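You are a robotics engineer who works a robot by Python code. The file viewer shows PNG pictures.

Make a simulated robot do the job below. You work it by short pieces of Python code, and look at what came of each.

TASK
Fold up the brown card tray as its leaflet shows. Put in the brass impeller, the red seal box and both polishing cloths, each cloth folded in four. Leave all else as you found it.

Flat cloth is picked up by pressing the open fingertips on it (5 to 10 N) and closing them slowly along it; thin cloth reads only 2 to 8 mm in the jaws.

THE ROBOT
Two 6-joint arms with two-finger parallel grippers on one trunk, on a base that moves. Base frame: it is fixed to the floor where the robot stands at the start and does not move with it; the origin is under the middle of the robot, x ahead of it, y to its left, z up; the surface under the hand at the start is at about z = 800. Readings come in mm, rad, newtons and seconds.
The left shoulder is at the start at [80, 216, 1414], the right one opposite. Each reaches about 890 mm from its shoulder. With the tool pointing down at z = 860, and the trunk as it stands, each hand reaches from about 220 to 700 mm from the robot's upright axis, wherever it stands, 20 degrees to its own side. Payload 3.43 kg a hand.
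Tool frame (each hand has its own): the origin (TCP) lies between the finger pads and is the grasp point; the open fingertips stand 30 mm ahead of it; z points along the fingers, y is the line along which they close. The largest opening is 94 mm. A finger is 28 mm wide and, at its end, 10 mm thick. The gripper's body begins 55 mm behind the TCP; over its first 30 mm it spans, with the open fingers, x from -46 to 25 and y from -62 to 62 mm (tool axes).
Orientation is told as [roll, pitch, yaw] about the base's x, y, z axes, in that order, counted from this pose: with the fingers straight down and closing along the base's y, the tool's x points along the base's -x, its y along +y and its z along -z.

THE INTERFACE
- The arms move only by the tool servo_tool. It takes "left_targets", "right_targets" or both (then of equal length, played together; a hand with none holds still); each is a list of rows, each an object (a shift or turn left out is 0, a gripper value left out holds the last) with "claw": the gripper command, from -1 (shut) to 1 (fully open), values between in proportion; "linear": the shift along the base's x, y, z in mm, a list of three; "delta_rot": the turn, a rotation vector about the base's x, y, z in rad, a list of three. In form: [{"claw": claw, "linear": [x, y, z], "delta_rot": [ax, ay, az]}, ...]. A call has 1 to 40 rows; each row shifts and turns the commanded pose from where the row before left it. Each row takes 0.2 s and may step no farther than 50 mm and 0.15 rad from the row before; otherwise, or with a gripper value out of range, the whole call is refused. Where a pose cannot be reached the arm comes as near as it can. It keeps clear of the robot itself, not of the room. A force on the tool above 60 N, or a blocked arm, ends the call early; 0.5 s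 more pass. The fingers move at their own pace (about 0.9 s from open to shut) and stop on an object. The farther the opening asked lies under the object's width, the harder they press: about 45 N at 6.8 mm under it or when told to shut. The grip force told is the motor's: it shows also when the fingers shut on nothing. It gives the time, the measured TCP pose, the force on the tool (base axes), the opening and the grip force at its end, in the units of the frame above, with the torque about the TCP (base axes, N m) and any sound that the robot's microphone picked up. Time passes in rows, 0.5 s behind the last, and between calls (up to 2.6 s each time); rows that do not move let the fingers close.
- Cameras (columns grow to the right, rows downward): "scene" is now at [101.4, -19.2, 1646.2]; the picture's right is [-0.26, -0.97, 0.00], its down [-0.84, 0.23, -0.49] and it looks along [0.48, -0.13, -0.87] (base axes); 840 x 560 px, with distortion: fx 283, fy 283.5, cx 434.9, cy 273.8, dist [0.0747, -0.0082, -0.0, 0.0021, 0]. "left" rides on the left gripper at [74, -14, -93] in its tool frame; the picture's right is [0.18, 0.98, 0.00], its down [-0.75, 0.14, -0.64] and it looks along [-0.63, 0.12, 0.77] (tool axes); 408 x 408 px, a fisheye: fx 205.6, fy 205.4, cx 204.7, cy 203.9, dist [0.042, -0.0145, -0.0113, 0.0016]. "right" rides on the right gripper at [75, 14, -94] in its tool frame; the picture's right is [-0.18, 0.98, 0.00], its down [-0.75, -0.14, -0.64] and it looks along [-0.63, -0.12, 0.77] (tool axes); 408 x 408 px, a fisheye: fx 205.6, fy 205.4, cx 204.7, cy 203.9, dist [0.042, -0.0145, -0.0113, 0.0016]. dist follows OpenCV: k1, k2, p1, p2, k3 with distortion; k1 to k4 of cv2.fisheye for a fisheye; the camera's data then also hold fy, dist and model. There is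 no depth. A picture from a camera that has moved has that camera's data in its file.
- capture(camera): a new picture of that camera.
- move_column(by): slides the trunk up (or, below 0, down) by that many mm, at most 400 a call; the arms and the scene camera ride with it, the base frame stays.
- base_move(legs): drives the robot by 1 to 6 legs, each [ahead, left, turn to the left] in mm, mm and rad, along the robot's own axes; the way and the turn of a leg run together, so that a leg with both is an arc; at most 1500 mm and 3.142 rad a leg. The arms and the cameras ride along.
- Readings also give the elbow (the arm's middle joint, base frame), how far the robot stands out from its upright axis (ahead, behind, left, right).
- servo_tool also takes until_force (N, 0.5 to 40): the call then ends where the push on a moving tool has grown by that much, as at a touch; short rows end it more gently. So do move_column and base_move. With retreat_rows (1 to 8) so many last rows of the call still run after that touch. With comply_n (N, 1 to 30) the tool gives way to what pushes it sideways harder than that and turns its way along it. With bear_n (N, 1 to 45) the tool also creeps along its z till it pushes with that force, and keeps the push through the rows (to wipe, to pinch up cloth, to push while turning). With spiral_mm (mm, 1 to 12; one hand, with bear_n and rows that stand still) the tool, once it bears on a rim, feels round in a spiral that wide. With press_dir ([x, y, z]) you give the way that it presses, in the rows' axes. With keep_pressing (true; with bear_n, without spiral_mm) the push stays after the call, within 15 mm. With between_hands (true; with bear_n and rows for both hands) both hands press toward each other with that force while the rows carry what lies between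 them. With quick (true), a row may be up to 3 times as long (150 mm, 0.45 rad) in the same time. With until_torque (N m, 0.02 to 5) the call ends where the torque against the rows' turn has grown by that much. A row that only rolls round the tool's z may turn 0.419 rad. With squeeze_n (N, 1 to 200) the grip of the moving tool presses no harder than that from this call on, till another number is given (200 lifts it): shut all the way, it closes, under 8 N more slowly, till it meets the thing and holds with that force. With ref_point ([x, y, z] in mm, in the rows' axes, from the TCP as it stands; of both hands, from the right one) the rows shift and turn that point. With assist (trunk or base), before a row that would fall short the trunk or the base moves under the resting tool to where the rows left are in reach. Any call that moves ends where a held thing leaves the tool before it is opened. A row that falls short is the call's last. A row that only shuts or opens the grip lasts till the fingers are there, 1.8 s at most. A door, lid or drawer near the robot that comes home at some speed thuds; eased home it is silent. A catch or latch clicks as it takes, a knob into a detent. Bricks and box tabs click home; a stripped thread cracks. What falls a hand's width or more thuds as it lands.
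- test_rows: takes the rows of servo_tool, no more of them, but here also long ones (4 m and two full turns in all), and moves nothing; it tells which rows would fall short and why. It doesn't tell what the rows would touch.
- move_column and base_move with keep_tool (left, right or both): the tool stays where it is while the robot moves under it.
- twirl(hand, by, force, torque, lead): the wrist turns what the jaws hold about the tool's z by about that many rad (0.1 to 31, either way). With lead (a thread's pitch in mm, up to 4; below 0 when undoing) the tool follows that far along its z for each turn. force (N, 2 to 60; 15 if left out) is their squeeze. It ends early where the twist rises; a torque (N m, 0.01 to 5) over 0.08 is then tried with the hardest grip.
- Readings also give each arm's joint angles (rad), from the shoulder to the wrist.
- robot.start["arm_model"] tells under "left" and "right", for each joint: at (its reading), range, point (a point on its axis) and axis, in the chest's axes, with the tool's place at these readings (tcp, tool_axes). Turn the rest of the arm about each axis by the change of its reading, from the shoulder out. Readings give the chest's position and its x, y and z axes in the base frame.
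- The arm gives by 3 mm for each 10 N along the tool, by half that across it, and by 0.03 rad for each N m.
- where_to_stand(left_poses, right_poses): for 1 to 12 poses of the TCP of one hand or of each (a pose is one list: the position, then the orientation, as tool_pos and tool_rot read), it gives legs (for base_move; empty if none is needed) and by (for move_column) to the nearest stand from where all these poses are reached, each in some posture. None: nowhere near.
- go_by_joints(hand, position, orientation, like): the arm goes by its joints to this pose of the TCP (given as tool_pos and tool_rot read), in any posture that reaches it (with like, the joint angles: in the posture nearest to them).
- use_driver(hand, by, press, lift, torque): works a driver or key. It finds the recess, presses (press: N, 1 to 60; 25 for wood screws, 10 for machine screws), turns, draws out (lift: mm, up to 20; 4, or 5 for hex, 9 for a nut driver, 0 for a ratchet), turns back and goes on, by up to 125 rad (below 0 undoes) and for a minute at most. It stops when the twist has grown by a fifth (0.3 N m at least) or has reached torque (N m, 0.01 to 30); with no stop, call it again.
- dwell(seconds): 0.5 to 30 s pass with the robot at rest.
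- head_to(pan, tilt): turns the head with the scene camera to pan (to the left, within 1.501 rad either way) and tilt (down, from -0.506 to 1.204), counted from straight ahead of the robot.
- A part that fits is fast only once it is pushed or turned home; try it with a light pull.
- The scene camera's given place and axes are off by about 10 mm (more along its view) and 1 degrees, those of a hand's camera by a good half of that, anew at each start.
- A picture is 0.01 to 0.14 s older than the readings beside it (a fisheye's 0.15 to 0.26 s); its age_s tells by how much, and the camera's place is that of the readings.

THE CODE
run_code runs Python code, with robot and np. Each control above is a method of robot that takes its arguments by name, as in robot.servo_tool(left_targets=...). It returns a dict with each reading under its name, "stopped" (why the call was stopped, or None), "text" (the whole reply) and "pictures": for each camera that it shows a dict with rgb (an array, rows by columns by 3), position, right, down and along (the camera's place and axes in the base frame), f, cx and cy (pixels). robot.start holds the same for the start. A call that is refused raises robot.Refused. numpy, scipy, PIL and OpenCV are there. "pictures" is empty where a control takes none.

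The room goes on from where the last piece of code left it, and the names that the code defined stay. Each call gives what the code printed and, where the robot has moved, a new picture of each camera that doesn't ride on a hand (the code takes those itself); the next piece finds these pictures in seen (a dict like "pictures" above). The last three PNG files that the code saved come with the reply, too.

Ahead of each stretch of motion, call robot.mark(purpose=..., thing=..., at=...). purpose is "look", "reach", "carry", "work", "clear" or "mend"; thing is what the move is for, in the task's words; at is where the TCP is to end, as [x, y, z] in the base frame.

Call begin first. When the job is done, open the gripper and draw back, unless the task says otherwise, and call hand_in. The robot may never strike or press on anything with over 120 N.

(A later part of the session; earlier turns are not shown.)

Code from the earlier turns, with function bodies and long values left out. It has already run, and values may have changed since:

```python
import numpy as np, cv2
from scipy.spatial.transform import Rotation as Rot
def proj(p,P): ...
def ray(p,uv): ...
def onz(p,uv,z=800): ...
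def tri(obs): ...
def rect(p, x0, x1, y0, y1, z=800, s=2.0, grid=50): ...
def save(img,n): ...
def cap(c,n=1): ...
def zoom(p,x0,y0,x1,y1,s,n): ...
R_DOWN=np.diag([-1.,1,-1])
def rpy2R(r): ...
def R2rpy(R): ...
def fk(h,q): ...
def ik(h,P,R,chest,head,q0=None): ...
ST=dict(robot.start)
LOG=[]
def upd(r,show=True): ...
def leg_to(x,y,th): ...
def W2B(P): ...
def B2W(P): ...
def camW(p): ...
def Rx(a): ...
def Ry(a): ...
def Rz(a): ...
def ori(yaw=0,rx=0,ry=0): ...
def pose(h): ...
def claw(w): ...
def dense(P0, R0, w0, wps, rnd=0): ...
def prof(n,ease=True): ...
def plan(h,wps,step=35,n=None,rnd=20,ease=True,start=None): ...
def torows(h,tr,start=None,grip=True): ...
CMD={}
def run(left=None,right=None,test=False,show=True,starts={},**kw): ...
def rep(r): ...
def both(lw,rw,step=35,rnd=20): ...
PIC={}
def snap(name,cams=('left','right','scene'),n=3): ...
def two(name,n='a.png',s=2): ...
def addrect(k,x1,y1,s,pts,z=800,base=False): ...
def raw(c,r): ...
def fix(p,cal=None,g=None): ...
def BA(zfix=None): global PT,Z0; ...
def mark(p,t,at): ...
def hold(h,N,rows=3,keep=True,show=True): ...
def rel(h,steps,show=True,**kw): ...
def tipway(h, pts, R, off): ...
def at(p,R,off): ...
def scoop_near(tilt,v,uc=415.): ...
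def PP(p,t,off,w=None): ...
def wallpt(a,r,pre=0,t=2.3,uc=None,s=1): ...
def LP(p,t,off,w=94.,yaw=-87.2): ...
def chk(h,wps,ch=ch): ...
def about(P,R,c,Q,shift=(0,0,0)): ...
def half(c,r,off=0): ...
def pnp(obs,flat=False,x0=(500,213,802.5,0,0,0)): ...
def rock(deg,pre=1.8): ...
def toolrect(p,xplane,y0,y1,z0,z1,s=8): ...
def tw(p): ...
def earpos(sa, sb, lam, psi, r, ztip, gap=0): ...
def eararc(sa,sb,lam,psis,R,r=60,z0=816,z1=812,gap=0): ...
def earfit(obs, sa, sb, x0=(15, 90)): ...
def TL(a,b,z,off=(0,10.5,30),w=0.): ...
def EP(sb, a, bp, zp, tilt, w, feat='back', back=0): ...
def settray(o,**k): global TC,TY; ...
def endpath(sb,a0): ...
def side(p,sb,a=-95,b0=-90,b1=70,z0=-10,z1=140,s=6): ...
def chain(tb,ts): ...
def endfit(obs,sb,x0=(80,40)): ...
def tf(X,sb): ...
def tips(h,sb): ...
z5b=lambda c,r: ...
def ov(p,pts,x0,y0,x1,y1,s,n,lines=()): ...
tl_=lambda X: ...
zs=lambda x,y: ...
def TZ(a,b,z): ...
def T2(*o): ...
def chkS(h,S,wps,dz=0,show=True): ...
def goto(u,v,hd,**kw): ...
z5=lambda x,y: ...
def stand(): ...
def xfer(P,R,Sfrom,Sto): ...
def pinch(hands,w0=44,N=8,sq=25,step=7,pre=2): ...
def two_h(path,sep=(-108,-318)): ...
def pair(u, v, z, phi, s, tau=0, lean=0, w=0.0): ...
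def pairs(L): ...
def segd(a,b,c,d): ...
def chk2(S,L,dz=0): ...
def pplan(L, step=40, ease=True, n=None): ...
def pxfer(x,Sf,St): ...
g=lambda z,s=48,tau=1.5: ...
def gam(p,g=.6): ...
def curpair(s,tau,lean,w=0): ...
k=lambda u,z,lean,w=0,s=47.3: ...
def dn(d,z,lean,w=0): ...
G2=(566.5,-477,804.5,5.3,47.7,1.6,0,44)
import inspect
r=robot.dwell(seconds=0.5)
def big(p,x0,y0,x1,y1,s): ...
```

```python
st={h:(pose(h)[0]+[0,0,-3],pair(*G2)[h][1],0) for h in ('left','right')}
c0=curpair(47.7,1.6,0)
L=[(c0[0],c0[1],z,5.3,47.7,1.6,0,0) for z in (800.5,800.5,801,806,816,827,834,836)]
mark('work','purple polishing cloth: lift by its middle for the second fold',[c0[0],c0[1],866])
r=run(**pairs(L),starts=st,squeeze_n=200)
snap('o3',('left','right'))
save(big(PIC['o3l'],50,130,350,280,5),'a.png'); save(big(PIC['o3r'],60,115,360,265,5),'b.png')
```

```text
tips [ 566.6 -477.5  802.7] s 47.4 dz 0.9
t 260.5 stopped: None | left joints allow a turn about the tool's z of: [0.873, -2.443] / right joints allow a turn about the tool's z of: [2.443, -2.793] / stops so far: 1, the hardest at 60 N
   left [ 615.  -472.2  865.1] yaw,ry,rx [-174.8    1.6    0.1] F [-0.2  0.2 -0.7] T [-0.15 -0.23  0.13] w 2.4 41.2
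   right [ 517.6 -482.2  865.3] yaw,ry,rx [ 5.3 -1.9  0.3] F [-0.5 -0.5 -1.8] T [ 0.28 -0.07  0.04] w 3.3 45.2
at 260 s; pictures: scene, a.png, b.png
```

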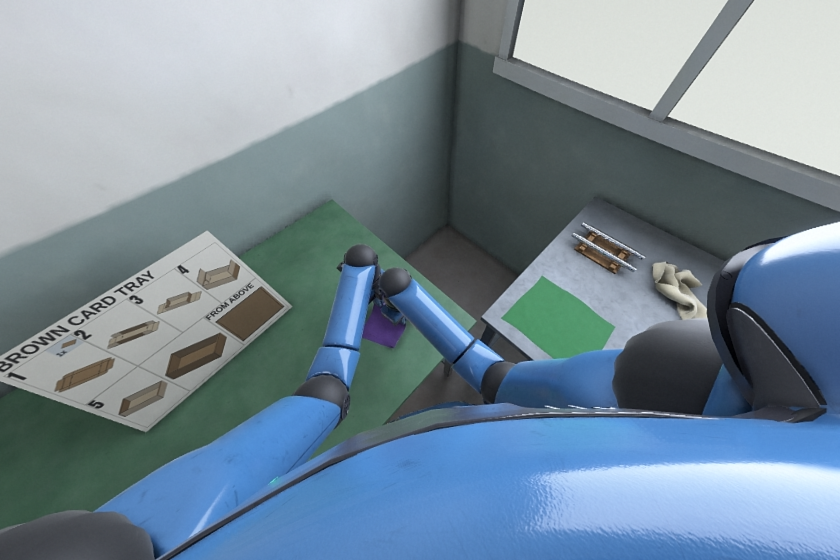

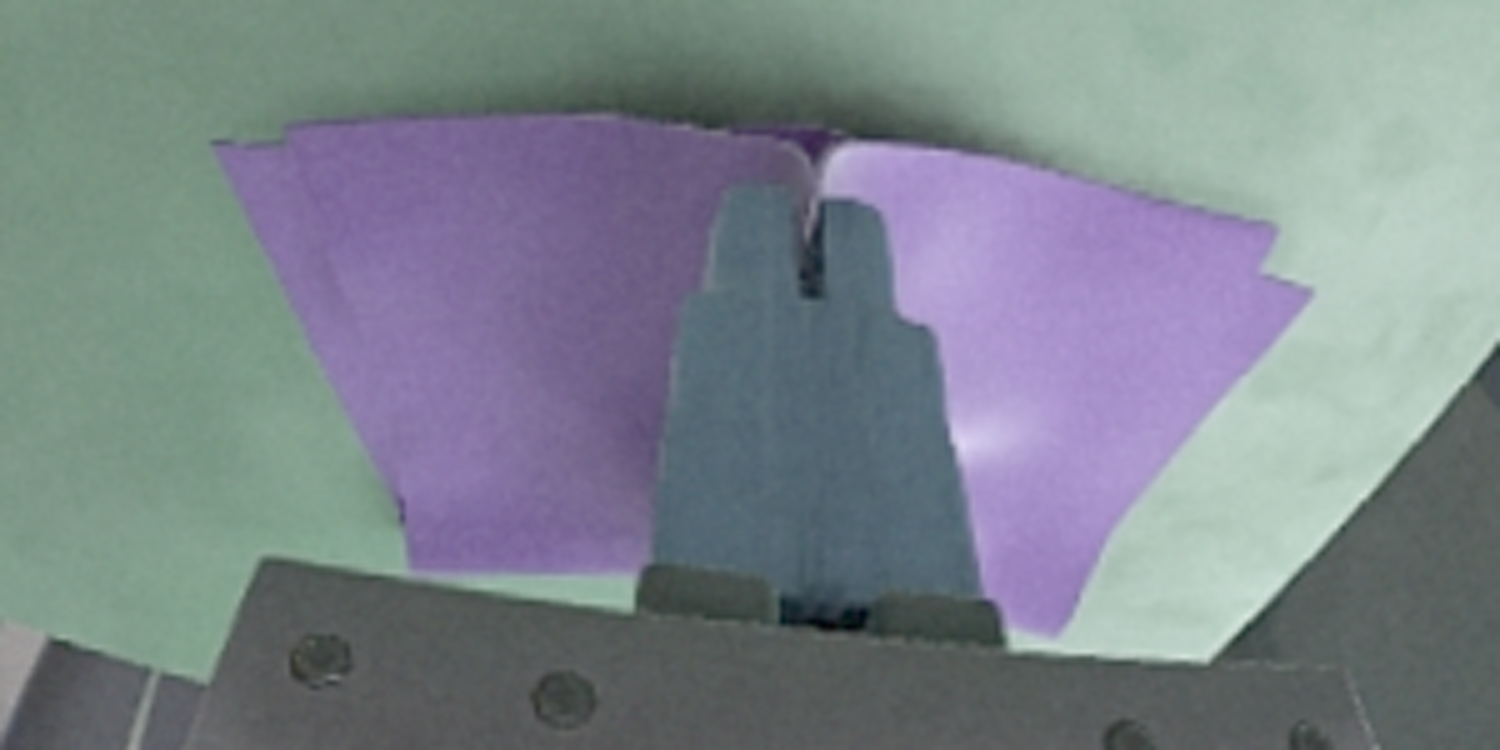

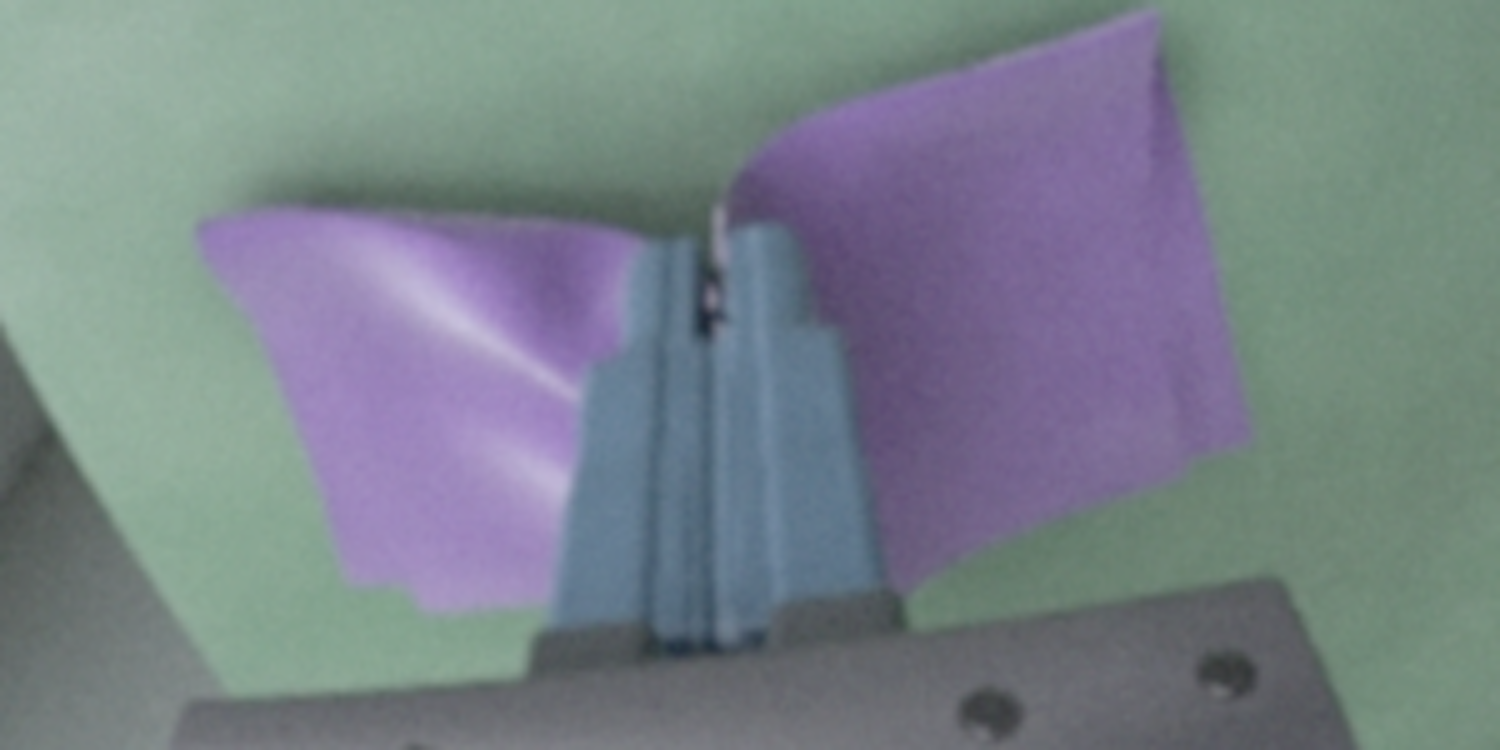

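```python
print([k_ for k_ in PIC if k_[0] in 'no'])
for k_ in PIC:
    if k_[0] in 'no' and k_[-1]!='s': print(k_,PIC[k_]['tool'][0].round(1),PIC[k_]['width'])
def R_(k_,z=802,s=2.6): 
    p=dict(fix(PIC[k_])); p['rgb']=gam(p,.6); im=rect(p,490,660,-630,-320,z,s,50); cv2.putText(im,k_,(700,30),0,.8,(0,0,0),2); return im
ks=[k_ for k_ in PIC if k_[0] in 'no' and k_[-1]=='l'][-6:]
ims=[R_(k_) for k_ in ks]
save(np.vstack([np.hstack(ims[0:2]),np.hstack(ims[2:4]),np.hstack(ims[4:6])]),'a.png')
```

```text
['n0l', 'n0r', 'n1l', 'n1r', 'n1s', 'n2l', 'n2r', 'n2s', 'n3l', 'n3r', 'n4l', 'n4r', 'n4s', 'n5l', 'n5r', 'n6l', 'n6r', 'n6s', 'n7l', 'n7r', 'n7s', 'o1l', 'o1r', 'o1s', 'o2l', 'o2r', 'o3l', 'o3r']
n0l [455.5 205.  931.9] 44.5
n0r [551.3  24.2 931.6] 44.2
n1l [ 544.6 -385.6  932.2] 44.5
n1r [ 531.4 -589.9  932.7] 44.2
n2l [ 543.2 -392.   831.8] 2.5
n2r [ 530.  -598.3  831.6] 2.5
n3l [ 634.6 -368.9  953.9] 2.5
n3r [ 648.8 -575.4  952.9] 2.5
n4l [ 497.1 -378.7  833.2] 2.5
n4r [ 510.8 -585.6  832.1] 2.5
n5l [ 469.4 -380.3  886.6] 43.8
n5r [ 484.  -587.6  885.1] 44.2
n6l [ 622.7 -473.2  909.1] 43.8
n6r [ 508.6 -481.4  908. ] 44.2
n7l [ 614.6 -473.3  833.1] 2.4
n7r [ 518.3 -481.7  832.2] 6.7
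o1l [ 614.6 -473.3  833.1] 2.4
o1r [ 518.3 -481.7  832.2] 6.7
o2l [ 614.6 -473.3  833.1] 2.4
o2r [ 518.3 -481.7  832.2] 6.7
o3l [ 615.  -472.2  865.1] 2.4
o3r [ 517.6 -482.2  865.3] 3.3
at 260 s; pictures: a.png
```

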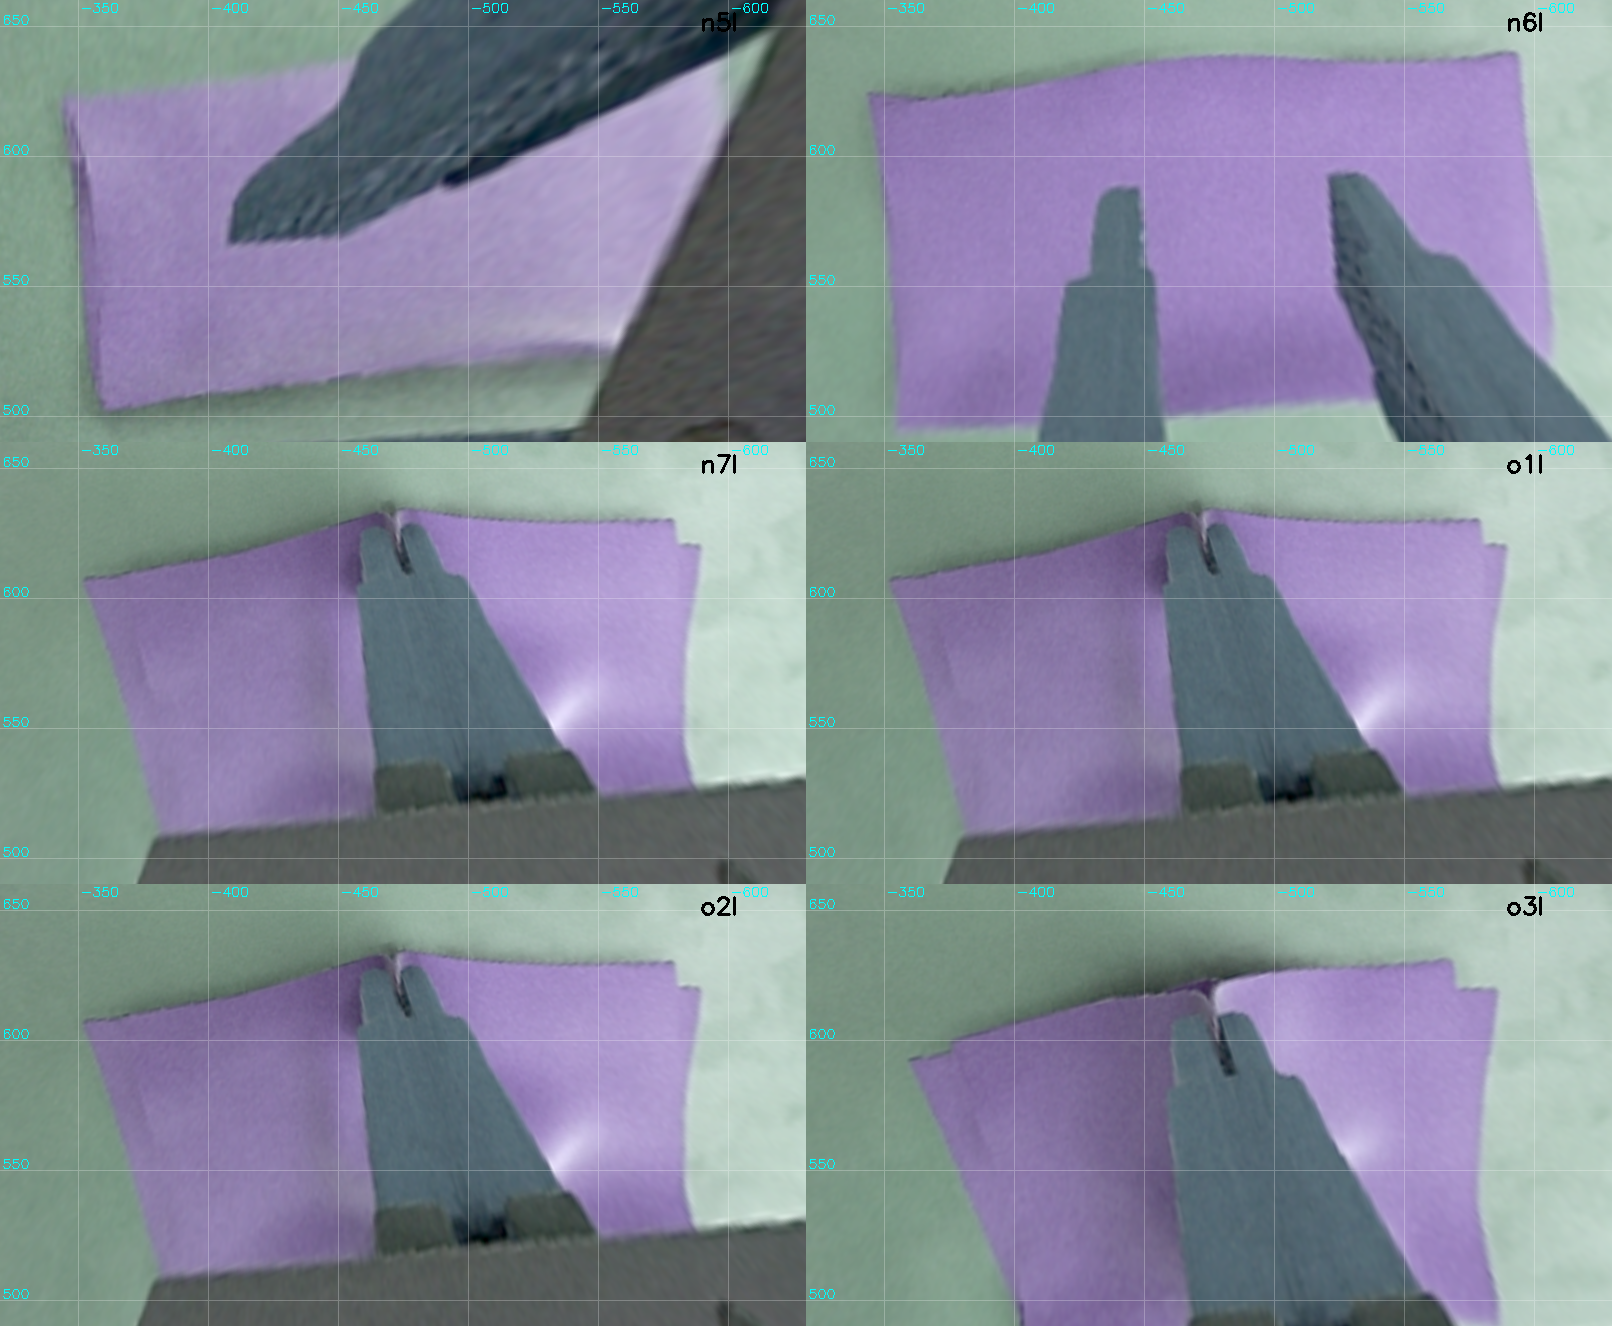

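```python
for k_ in PIC:
    if k_[0] in 'klm' and k_[-1]!='s':
        P,R=PIC[k_]['tool']; print(k_,P.round(1),Rot.from_matrix(R@R_DOWN.T).as_euler('zyx',degrees=True).round(1),PIC[k_]['width'])
for e in LOG[-45:]:
    print(e.get('time'),B2W(e['left_tool_pos']).round(1),e['left_width'],e['left_finger_force'],B2W(e['left_wrist_force']).round(1),'|',B2W(e['right_tool_pos']).round(1),e['right_width'],e['right_finger_force'],B2W(e['right_wrist_force']).round(1))
```

```text
k1l [ 536.8 -106.6  935.2] [-90.   -0.    0.3] 43.9
k1r [ 537.6 -312.   934.2] [89.8 -0.1  0.3] 42.9
k2l [ 541.3 -107.8  832.7] [-90.    0.1   0.3] 43.9
k2r [ 541.1 -318.5  833.1] [89.8 -0.1  0.4] 42.9
k3l [ 541.5 -107.9  831.9] [-90.1  -0.2   0.1] 2.5
k3r [ 540.7 -317.6  831.7] [89.9 -0.2 -0. ] 2.6
k4l [ 621.5 -108.6  954.8] [-90.1   0.1   0.1] 2.5
k4r [ 622.2 -318.2  954.3] [89.9 -0.1 -0. ] 2.5
k5l [ 486.2 -107.9  835.5] [-90.  -21.8   0.2] 2.5
k5r [ 487.5 -318.   836.2] [ 89.9 -22.    0.1] 2.5
k6l [ 456.  -108.3  888.8] [-90.1  -7.9   0.1] 44.4
k6r [ 457.3 -318.4  888.6] [89.8 -8.1 -0. ] 44.1
k7l [ 607.4 -207.   924.1] [-176.8    2.6   -0.1] 44.4
k7r [ 490.4 -214.4  923.7] [ 3.3 -2.4  0.1] 44.1
k8l [ 590.7 -205.7  835.1] [-176.8    1.2   -0.1] 44.4
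k8r [ 493.2 -210.8  834.5] [ 3.3 -1.7  0.2] 44.1
k9l [ 590.4 -205.5  833.7] [-177.     1.4   -0.2] 11.3
k9r [ 494.6 -209.9  832.3] [ 3.2 -1.9  0.3] 3.6
m1l [ 589.7 -204.9  867.1] [-177.1    1.7    0.1] 4.0
m1r [ 494.  -210.4  868.2] [ 3.1 -1.9 -0.1] 3.2
m2l [ 652.9 -117.1 1018.1] [-124.3  -13.1  -10.9] 3.9
m2r [ 600.8 -197.1 1018.5] [ 56.5 -15.5  -7.5] 3.2
m3l [ 546.6  263.3 1019.4] [-90.9 -17.1  -2. ] 3.9
m3r [ 545.4  168.3 1019.7] [ 90.3 -17.2   2. ] 3.1
m4l [ 546.6  263.3 1019.4] [-90.9 -17.1  -2. ] 3.9
m4r [ 545.4  168.3 1019.7] [ 90.3 -17.2   2. ] 3.1
m5l [471.9 263.3 840. ] [-90.4 -12.3  -1.8] 3.9
m5r [471.8 169.9 842.6] [ 90.6 -12.5   2.5] 3.4
m6l [451.8 263.5 843.4] [-89.8  -3.2  -1.7] 3.9
m6r [452.7 170.  846.1] [90.4 -3.5  2.4] 3.2
m7l [468.4 276.6 933.6] [-89.8  -3.   -1.7] 44.5
m7r [468.5 156.1 933.7] [90.3 -3.   2.3] 44.2
135.1 [458.6 267.  833.2] 93.9 0.0 [-2.4  4.4 27.6] | [331.2 -58.9 873.6] 0.0 33.0 [-5.  -3.3 -0.8]
136.7 [458.8 267.  833.2] 93.9 0.0 [-2.4  3.  27.7] | [385.2  27.2 919.9] 58.2 0.0 [ 0.7 -0.9 -0.5]
138.4 [458.8 267.  833.2] 93.9 0.0 [-2.1  2.9 27.2] | [416.6  72.1 898.2] 45.8 0.1 [-3.8 -1.9  3.8]
140.8 [458.9 266.9 833.2] 93.9 0.0 [-1.5  2.4 26.9] | [420.9  80.7 869.8] 33.4 2.3 [-1.3 -1.8  2. ]
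142.3 [459.  266.9 833.2] 93.9 0.1 [-4.3  1.1 27.6] | [419.1  78.7 847.8] 35.9 1.0 [2.4 3.3 2.6]
143.6 [459.2 267.5 833.2] 93.9 0.0 [-3.7  3.3 27.5] | [417.6  70.6 839.9] 12.7 44.8 [ 1.7 -1.6  2.5]
145.0 [459.2 267.5 833.2] 93.9 0.1 [-0.2  4.  27.6] | [418.1  70.9 835.4] 13.5 23.1 [-2.8 -3.8 26.2]
148.6 [340.  534.7 946. ] 43.9 0.0 [ 0.1 -1.9 -0.6] | [516.4  35.  836.5] 13.2 22.1 [-1.  -1.1  1. ]
151.9 [340.1 534.7 945.5] 43.9 0.1 [ 0.4 -1.6 -0.4] | [387.6 -90.1 944.3] 93.5 0.0 [-0.4 -0.7 -1.8]
154.5 [358.1 237.4 945.9] 43.9 0.1 [ 0.4 -1.  -0.4] | [ 663.7 -309.8  943.2] 93.5 0.2 [-0.1 -0.1 -0.4]
156.2 [356.1 239.6 945.4] 43.9 0.0 [ 0.8 -1.2 -0.1] | [ 782.7 -430.6  901.5] 93.5 0.1 [-0.1  0.4 -0.6]
160.0 [356.  239.6 945.5] 43.9 0.1 [ 0.6 -1.2 -0.1] | [ 794.5 -443.6  831.9] 70.7 26.2 [-2.   1.2  6.3]
164.0 [356.3 239.6 945.4] 43.9 0.0 [ 0.1 -0.7 -0.3] | [557.1  84.4 905.6] 70.7 26.7 [ 1.6 -1.2 -3.2]
165.3 [355.9 239.2 945.7] 43.9 0.0 [ 0.2 -0.7 -0.5] | [555.7  83.6 834.9] 70.7 26.3 [-0.8 -0.7  4.3]
175.2 [356.3 239.5 945.4] 43.9 0.1 [-0.2 -0.9 -0.1] | [ 897.  -465.2  832.8] 58.9 8.6 [-0.5  0.5 -0.8]
180.3 [356.2 239.4 945.5] 43.9 0.1 [-0.  -0.8 -0.1] | [470.1  92.4 835.1] 58.9 9.3 [-0.6  0.6  0.7]
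185.5 [487.  212.5 934.9] 43.9 0.1 [-1.5  0.7  0.3] | [604.5  44.2 933.9] 42.9 0.0 [ 0.4 -0.4 -1.3]
188.1 [ 536.8 -106.6  935.2] 43.9 0.0 [-0.1  0.4 -0.7] | [ 537.6 -312.   934.2] 42.9 0.1 [-0.6 -0.9 -1.6]
189.3 [ 541.3 -107.8  832.7] 43.9 0.1 [-1.  -0.6  0.8] | [ 541.1 -318.5  833.1] 42.9 0.0 [ 1.1 -1.   0.3]
193.0 [ 541.5 -107.9  831.9] 2.5 26.9 [ 0.1 -1.2  7.4] | [ 540.7 -317.6  831.7] 2.6 25.8 [-1.2 -1.4  6.9]
195.3 [ 621.5 -108.6  954.8] 2.5 26.8 [-0.6 -1.2 -0.7] | [ 622.2 -318.2  954.3] 2.5 25.0 [ 0.3 -0.4 -0.1]
198.4 [ 486.2 -107.9  835.5] 2.5 27.5 [-0.7  0.3 -1.2] | [ 487.5 -318.   836.2] 2.5 25.3 [ 0.2  2.5 -1.7]
200.4 [ 456.  -108.3  888.8] 44.4 0.1 [-1.1 -0.8 -1.2] | [ 457.3 -318.4  888.6] 44.1 0.0 [ 0.9  0.2 -2.3]
203.0 [ 570.  -319.6  924.5] 44.4 0.0 [-0.2 -1.1  0.4] | [ 465.2 -371.1  923.7] 44.1 0.1 [ 0.5  0.4 -1.2]
205.9 [ 607.4 -207.   924.1] 44.4 0.0 [-0.4  0.2 -1.2] | [ 490.4 -214.4  923.7] 44.1 0.0 [ 1.8  0.5 -0.8]
207.0 [ 590.7 -205.7  835.1] 44.4 0.0 [-0.2  0.  -0.3] | [ 493.2 -210.8  834.5] 44.1 0.1 [-0.6 -1.  -0.8]
213.0 [ 590.4 -205.5  833.7] 11.3 22.0 [-3.1 -0.6 10.1] | [ 494.6 -209.9  832.3] 3.6 26.4 [1.7 0.4 8.2]
214.6 [ 589.7 -204.9  867.1] 4.0 44.7 [-6.4 -0.4 -0.3] | [ 494.  -210.4  868.2] 3.2 45.1 [ 6.4  0.3 -1.3]
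218.0 [ 652.9 -117.1 1018.1] 3.9 44.6 [-4.8 -4.7 -0.6] | [ 600.8 -197.1 1018.5] 3.2 44.6 [ 4.   3.7 -3.1]
220.7 [ 546.6  263.3 1019.4] 3.9 44.5 [-0.3 -4.3  0. ] | [ 545.4  168.3 1019.7] 3.1 45.0 [ 1.3  5.8 -1.3]
225.1 [471.9 263.3 840. ] 3.9 45.0 [ 1.  -2.9  1.9] | [471.8 169.9 842.6] 3.4 45.2 [-0.8  4.2  4.6]
226.4 [451.8 263.5 843.4] 3.9 44.9 [ 0.1 -3.2  1.3] | [452.7 170.  846.1] 3.2 45.5 [1.9 1.4 4.5]
228.1 [468.4 276.6 933.6] 44.5 0.1 [-0.9 -0.4  0.4] | [468.5 156.1 933.7] 44.2 0.1 [-0.5  1.1 -2.7]
229.6 [455.5 205.  931.9] 44.5 0.1 [-0.2 -0.1  0.4] | [551.3  24.2 931.6] 44.2 0.1 [ 0.2  0.5 -1.9]
232.2 [ 544.6 -385.6  932.2] 44.5 0.0 [-0.7 -0.4 -0.7] | [ 531.4 -589.9  932.7] 44.2 0.1 [ 2.5  2.5 -1.5]
233.4 [ 543.6 -391.5  832.7] 44.5 0.1 [ 0.3 -0.7  0.4] | [ 530.  -598.2  832.3] 44.2 0.0 [0.4 0.8 0.1]
237.8 [ 543.2 -392.   831.8] 2.5 26.1 [1.1 0.7 9.3] | [ 530.  -598.3  831.6] 2.5 27.5 [1.  0.4 6. ]
240.4 [ 634.6 -368.9  953.9] 2.5 25.8 [-0.5  0.7 -0.7] | [ 648.8 -575.4  952.9] 2.5 28.0 [-0.6 -0.4 -1.7]
243.6 [ 497.1 -378.7  833.2] 2.5 26.0 [-0.3 -1.3  0. ] | [ 510.8 -585.6  832.1] 2.5 27.2 [ 2.6  1.5 -1.9]
245.2 [ 469.4 -380.3  886.6] 43.8 0.1 [-1.5  0.7 -1.7] | [ 484.  -587.6  885.1] 44.2 0.1 [-0.2  1.2 -2. ]
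248.2 [ 622.7 -473.2  909.1] 43.8 0.0 [ 0.1  1.1 -0.1] | [ 508.6 -481.4  908. ] 44.2 0.1 [ 1.  -2.4 -1.8]
249.3 [ 614.8 -472.2  833.6] 43.8 0.0 [-2.   0.3  4.1] | [ 517.7 -481.5  832.8] 44.2 0.3 [-0.4  1.1 -0.1]
257.9 [ 614.6 -473.3  833.1] 2.4 41.1 [-1.4 -1.5  6.4] | [ 518.3 -481.7  832.2] 6.7 7.5 [-1.  -1.3  6.8]
258.4 [ 614.6 -473.3  833.1] 2.4 41.9 [-1.4 -1.4  6.5] | [ 518.3 -481.7  832.2] 6.7 7.8 [-0.9 -1.2  6.8]
260.5 [ 615.  -472.2  865.1] 2.4 41.2 [-0.2  0.2 -0.7] | [ 517.6 -482.2  865.3] 3.3 45.2 [-0.5 -0.5 -1.8]
at 260 s; pictures: none, as the robot has not moved
```

```python
def R2(k_,u0,u1,v0,v1,z=802,s=2.6): 
    p=dict(fix(PIC[k_])); p['rgb']=gam(p,.8); im=rect(p,u0,u1,v0,v1,z,s,50); cv2.putText(im,k_,(700,40),0,.8,(0,0,0),2); return im
ims=[R2(k_,470,640,-360,-50) for k_ in ('k7l','k8l','k9l','m1l')]
save(np.vstack([np.hstack(ims[0:2]),np.hstack(ims[2:4])]),'a.png')
save(np.vstack([big(PIC['k9l'],50,130,350,280,4),big(PIC['m1l'],50,130,350,280,4)]),'b.png')
ims=[R2(k_,470,640,-630,-320) for k_ in ('n6r','n7r','o3r','o3l')]
save(np.vstack([np.hstack(ims[0:2]),np.hstack(ims[2:4])]),'c.png')
```

```text
at 260 s; pictures: a.png, b.png, c.png
```

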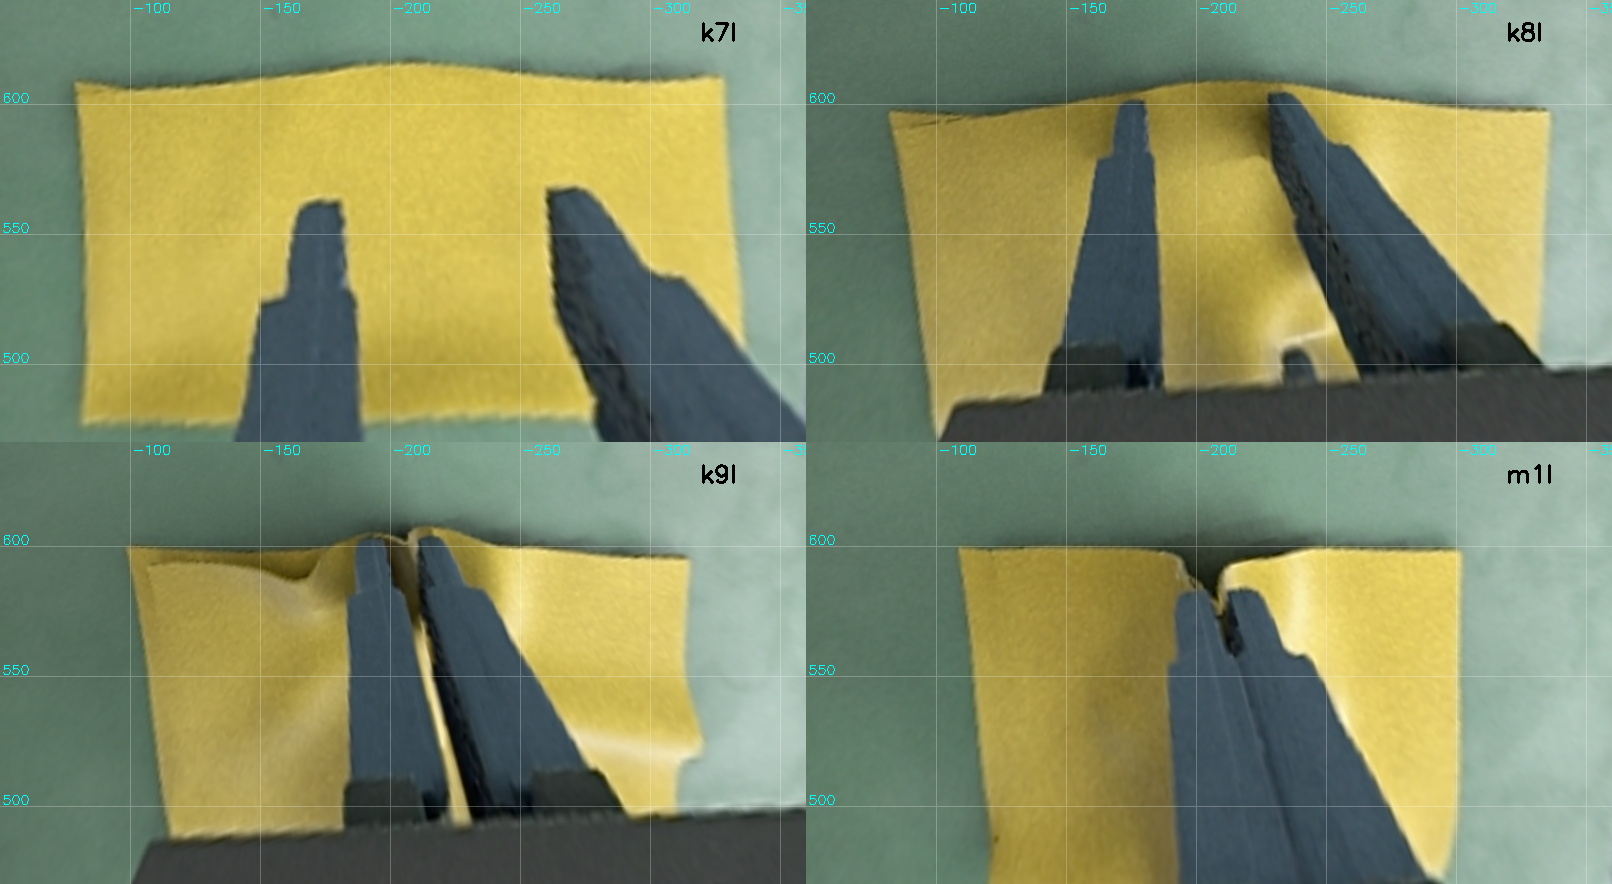

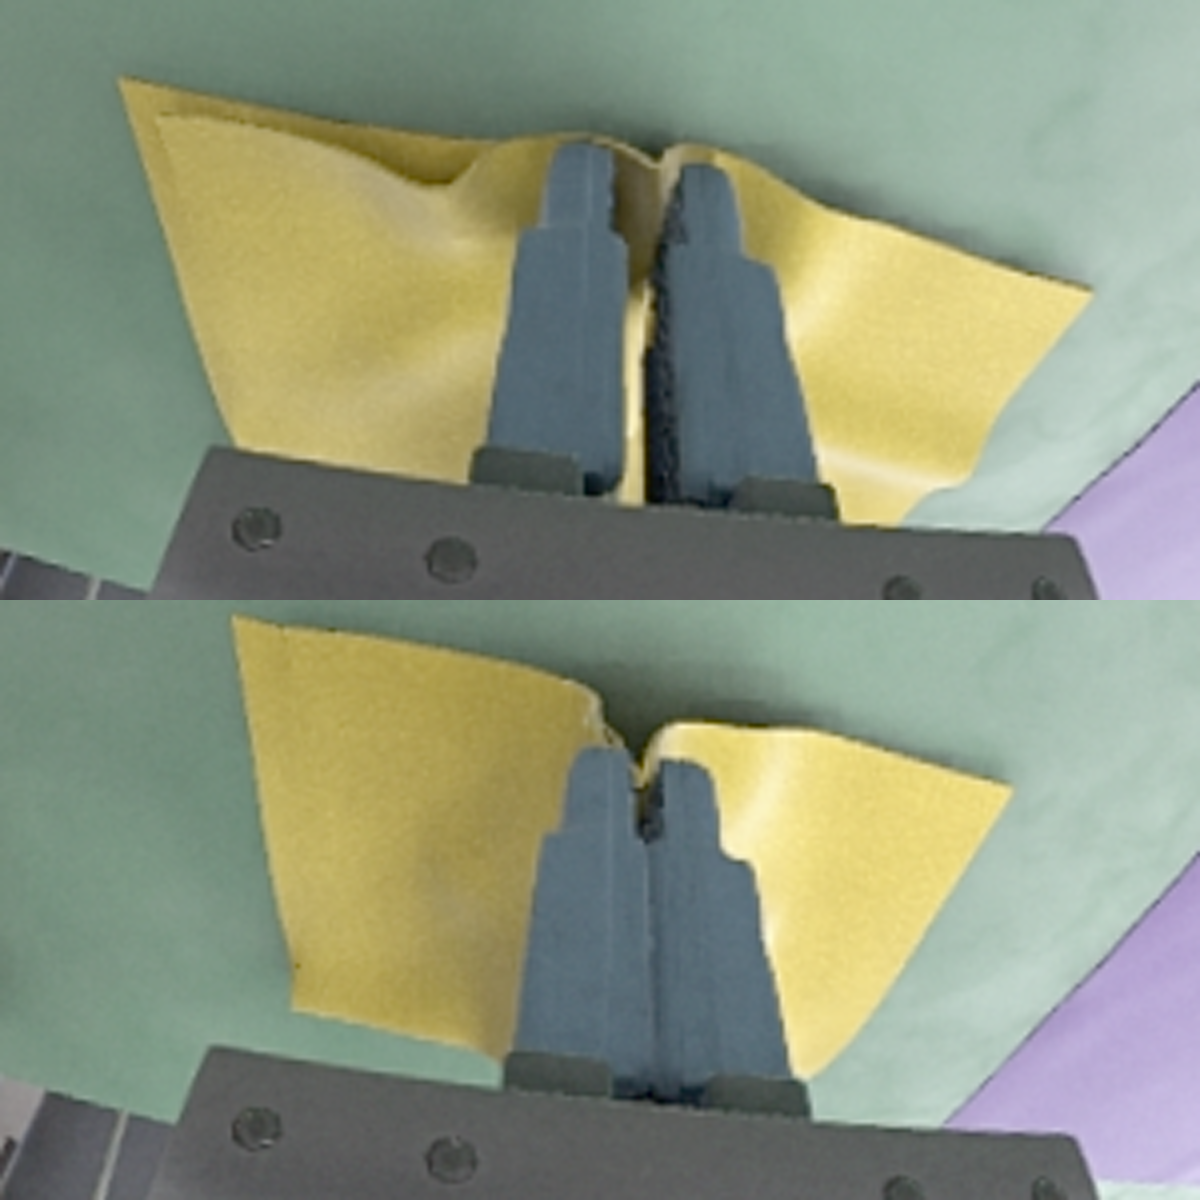

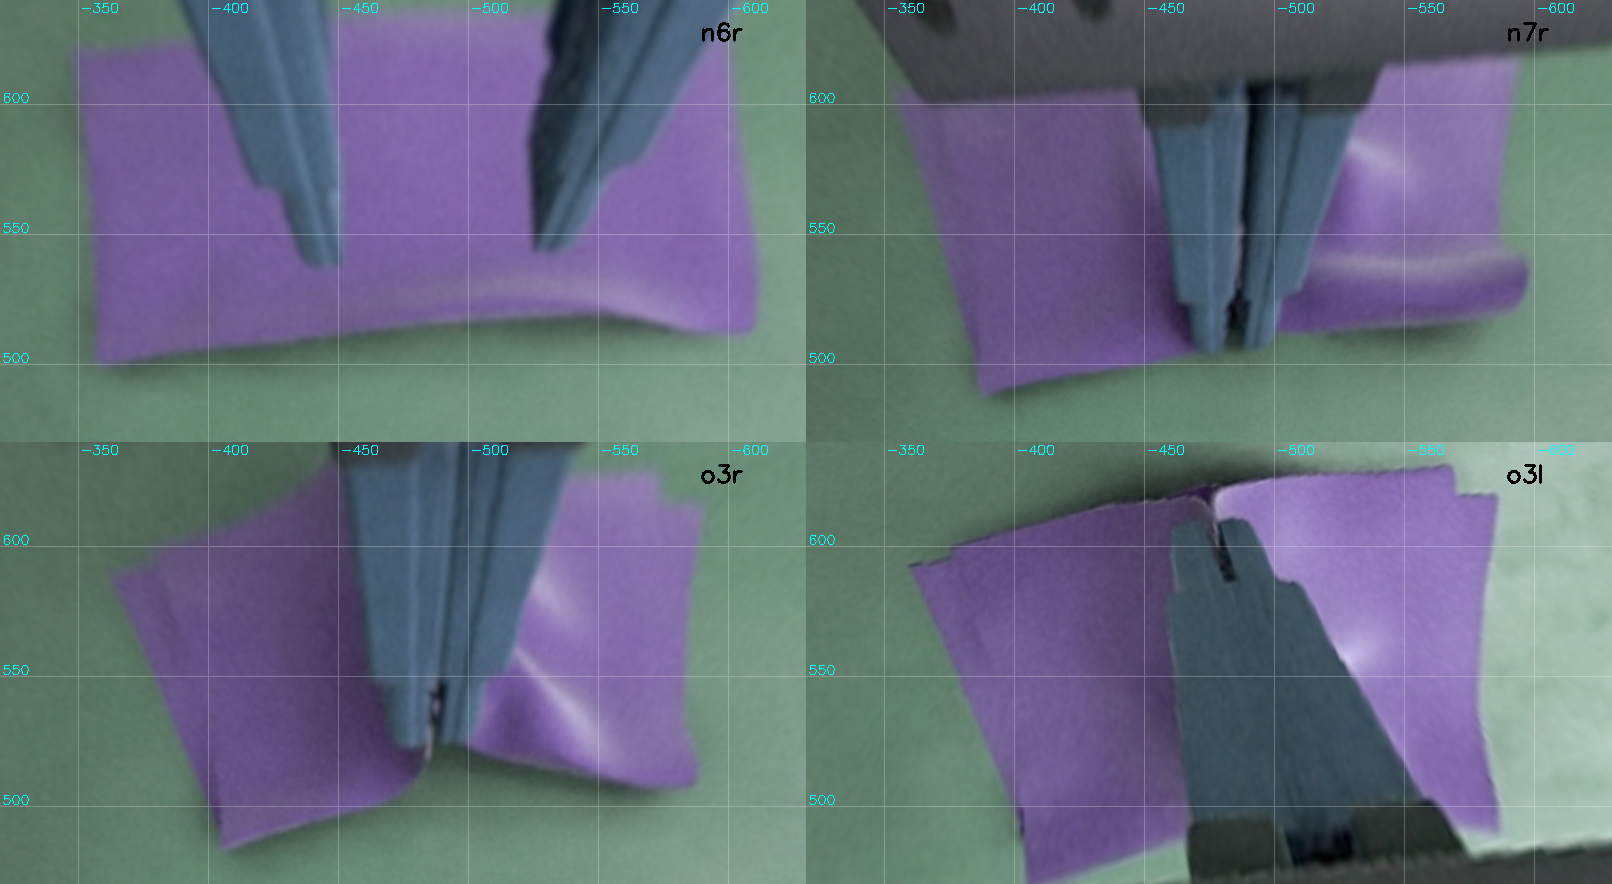

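```python
P,R,_=CMD['left']
mark('mend','purple polishing cloth: regrip to take both layers',P+[0,0,-22])
r=run(left=[(P,R,18),(P,R,34),(P,R,52)],starts={'left':CMD['left']})
snap('o4',('left','right'))
save(np.vstack([big(PIC['o3l'],50,120,350,270,4),big(PIC['o4l'],50,120,350,270,4)]),'a.png'); save(big(PIC['o4r'],60,115,360,265,4),'b.png')
save(np.vstack([R2('o3l',470,660,-630,-320,802,3.5),R2('o4l',470,660,-630,-320,802,3.5)]),'c.png')
```

```text
t 262.0 stopped: None | left_mean force: [-0.12, -0.2, -0.32] / right_mean force: [-0.95, -0.24, -1.74] / left joints allow a turn about the tool's z of: [0.873, -2.443] / stops so far: 1, the hardest at 60 N
   left [ 615.2 -472.2  865.5] yaw,ry,rx [-174.8    1.3   -0.1] F [ 0.2 -0.3 -0.4] T [-0.18 -0.28  0.15] w 52.4 0.1
   right [ 517.6 -482.2  864.9] yaw,ry,rx [ 5.3 -1.8  0.3] F [-0.9 -0.5 -1.8] T [ 0.29 -0.07  0.05] w 3.3 45.7
at 262 s; pictures: scene, a.png, b.png, c.png
```

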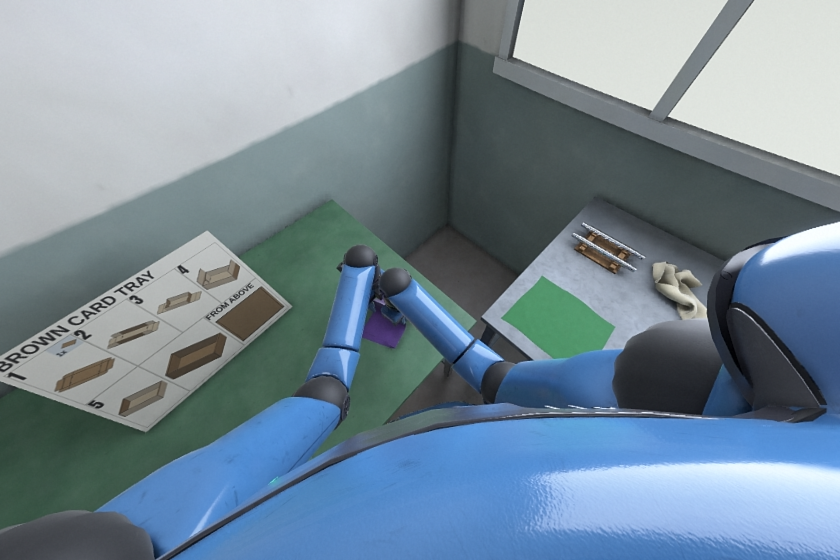

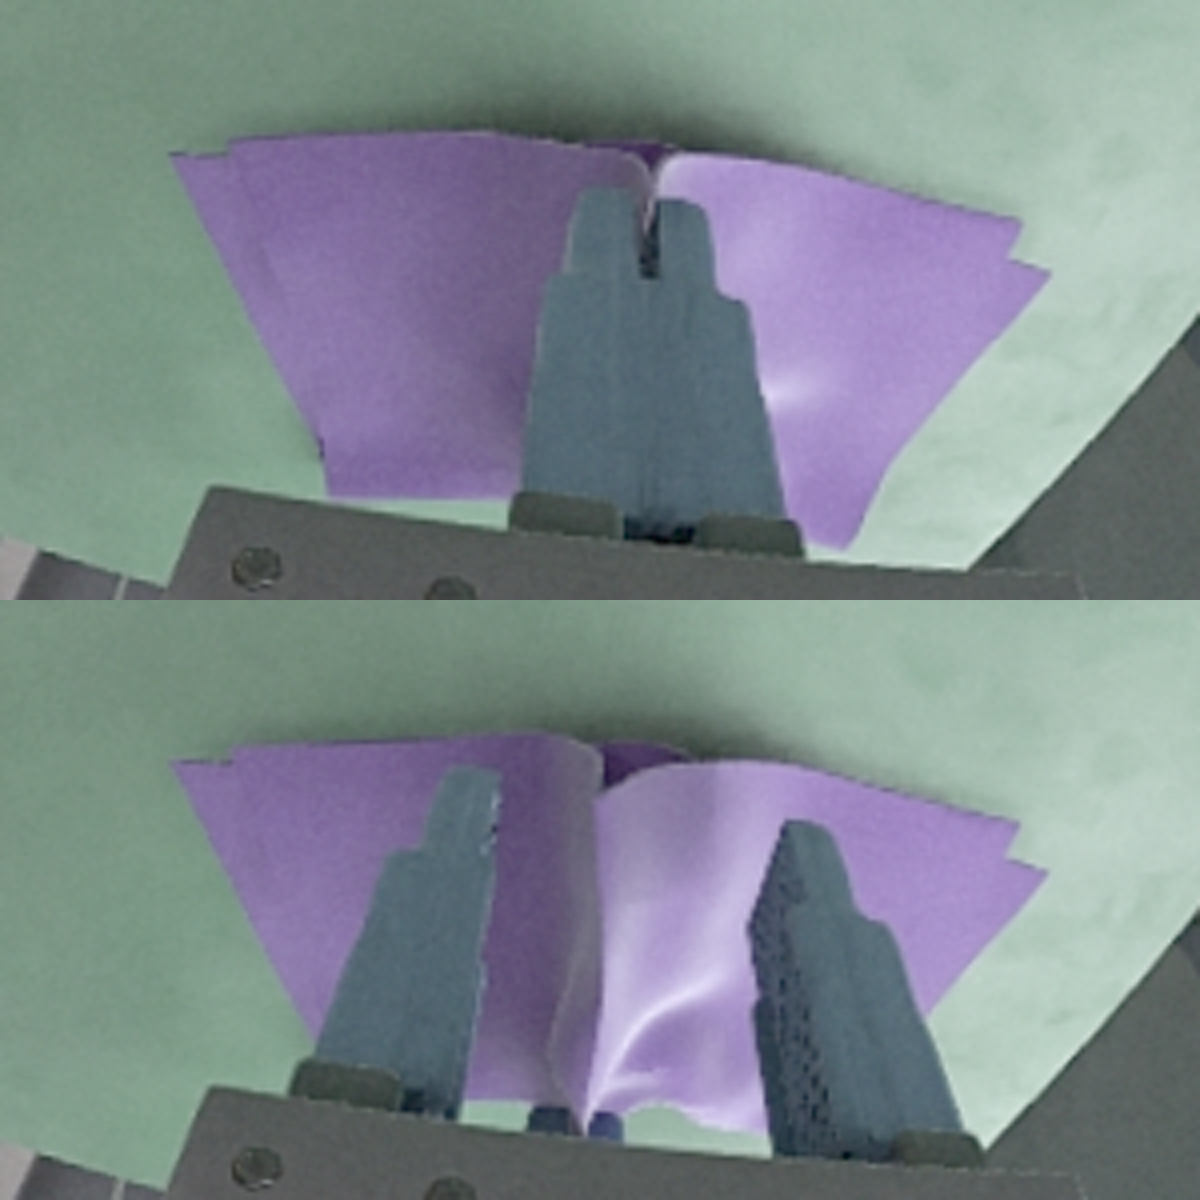

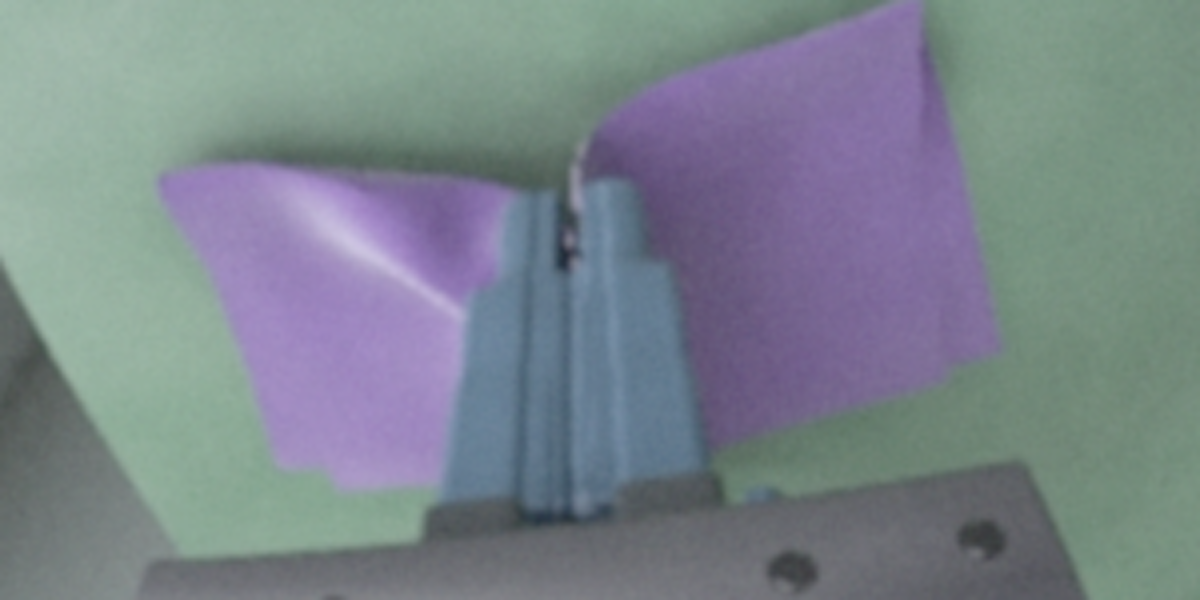

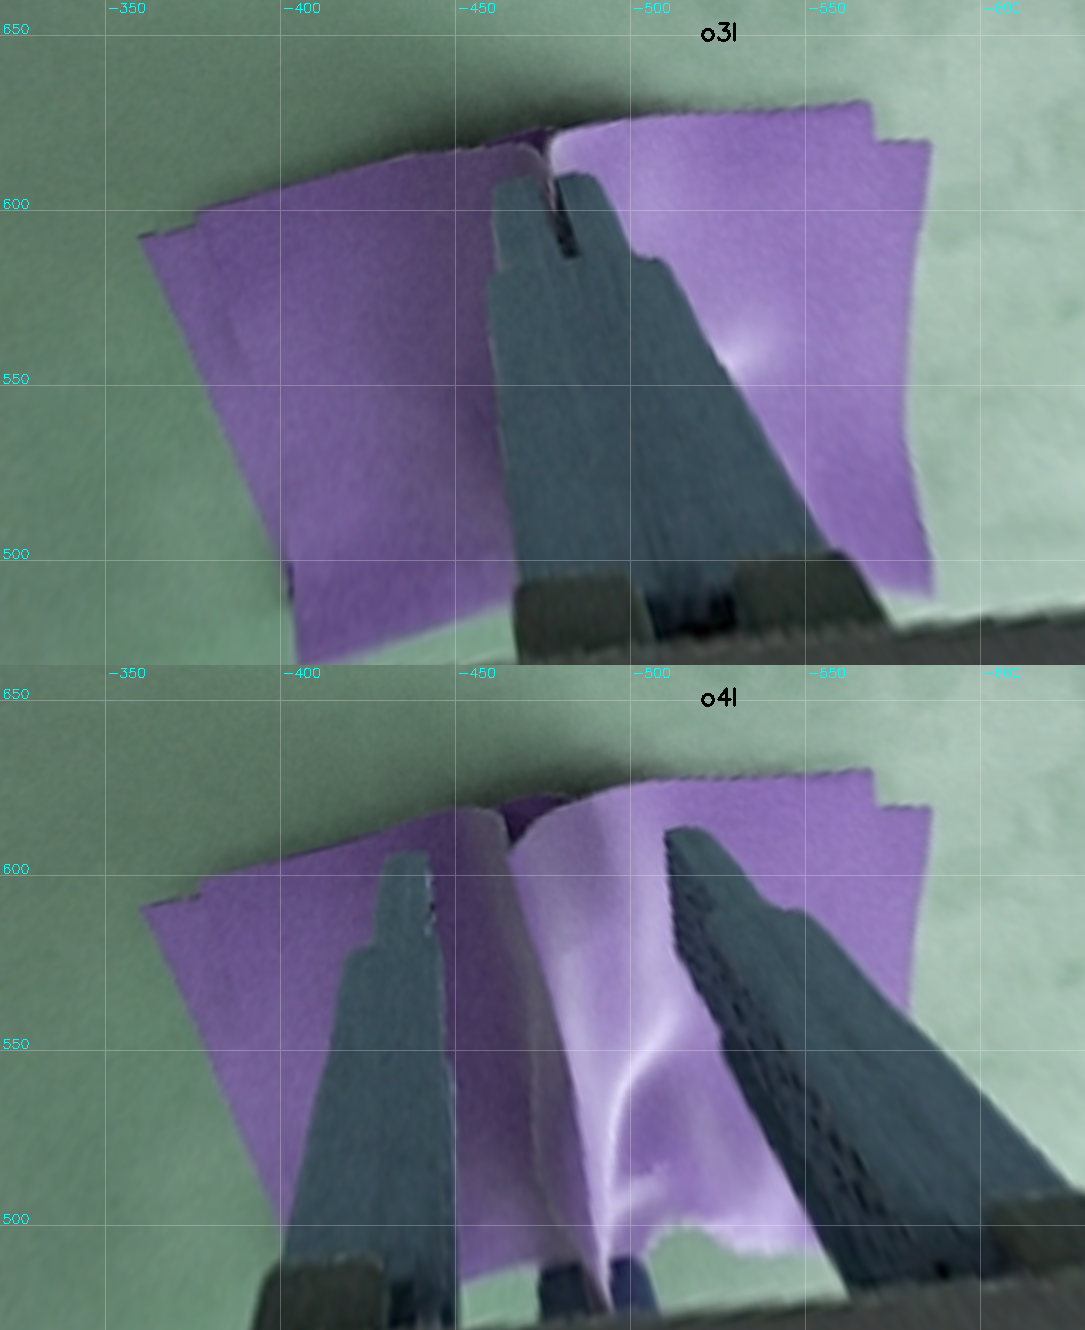

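```python
PL,RL,_=CMD['left']; PR,RR,_=CMD['right']
f=[.2,.55,.85,1]
Lf=[(PL+np.array([-0.3,1.0,-31.0])*a,RL,52) for a in f]; Rt=[(PR+np.array([0,0,-11.])*a,RR,0) for a in f]
stt={'left':CMD['left'],'right':CMD['right']}
print(run(left=Lf,right=Rt,starts=stt,test=True))
r=run(left=Lf,right=Rt,starts=stt)
snap('o5',('left','right'))
save(np.vstack([big(PIC['o4l'],50,120,350,270,4),big(PIC['o5l'],50,120,350,270,4)]),'a.png')
save(R2('o5l',470,660,-630,-320,802,3.5),'c.png')
```

```text
every row is in reach
t 263.3 stopped: None | left joints allow a turn about the tool's z of: [0.873, -5.061] / right joints allow a turn about the tool's z of: [2.269, -2.793] / stops so far: 1, the hardest at 60 N
   left [ 614.2 -471.   834.4] yaw,ry,rx [-174.8    1.3   -0.1] F [ 0.6 -0.5  0.3] T [-0.13  0.05  0.33] w 52.4 0.1
   right [ 517.7 -482.   854.4] yaw,ry,rx [ 5.3 -1.9  0.3] F [ 0.5 -0.9 -0.1] T [0.36 0.07 0.08] w 3.3 45.1
at 263 s; pictures: scene, a.png, c.png
```

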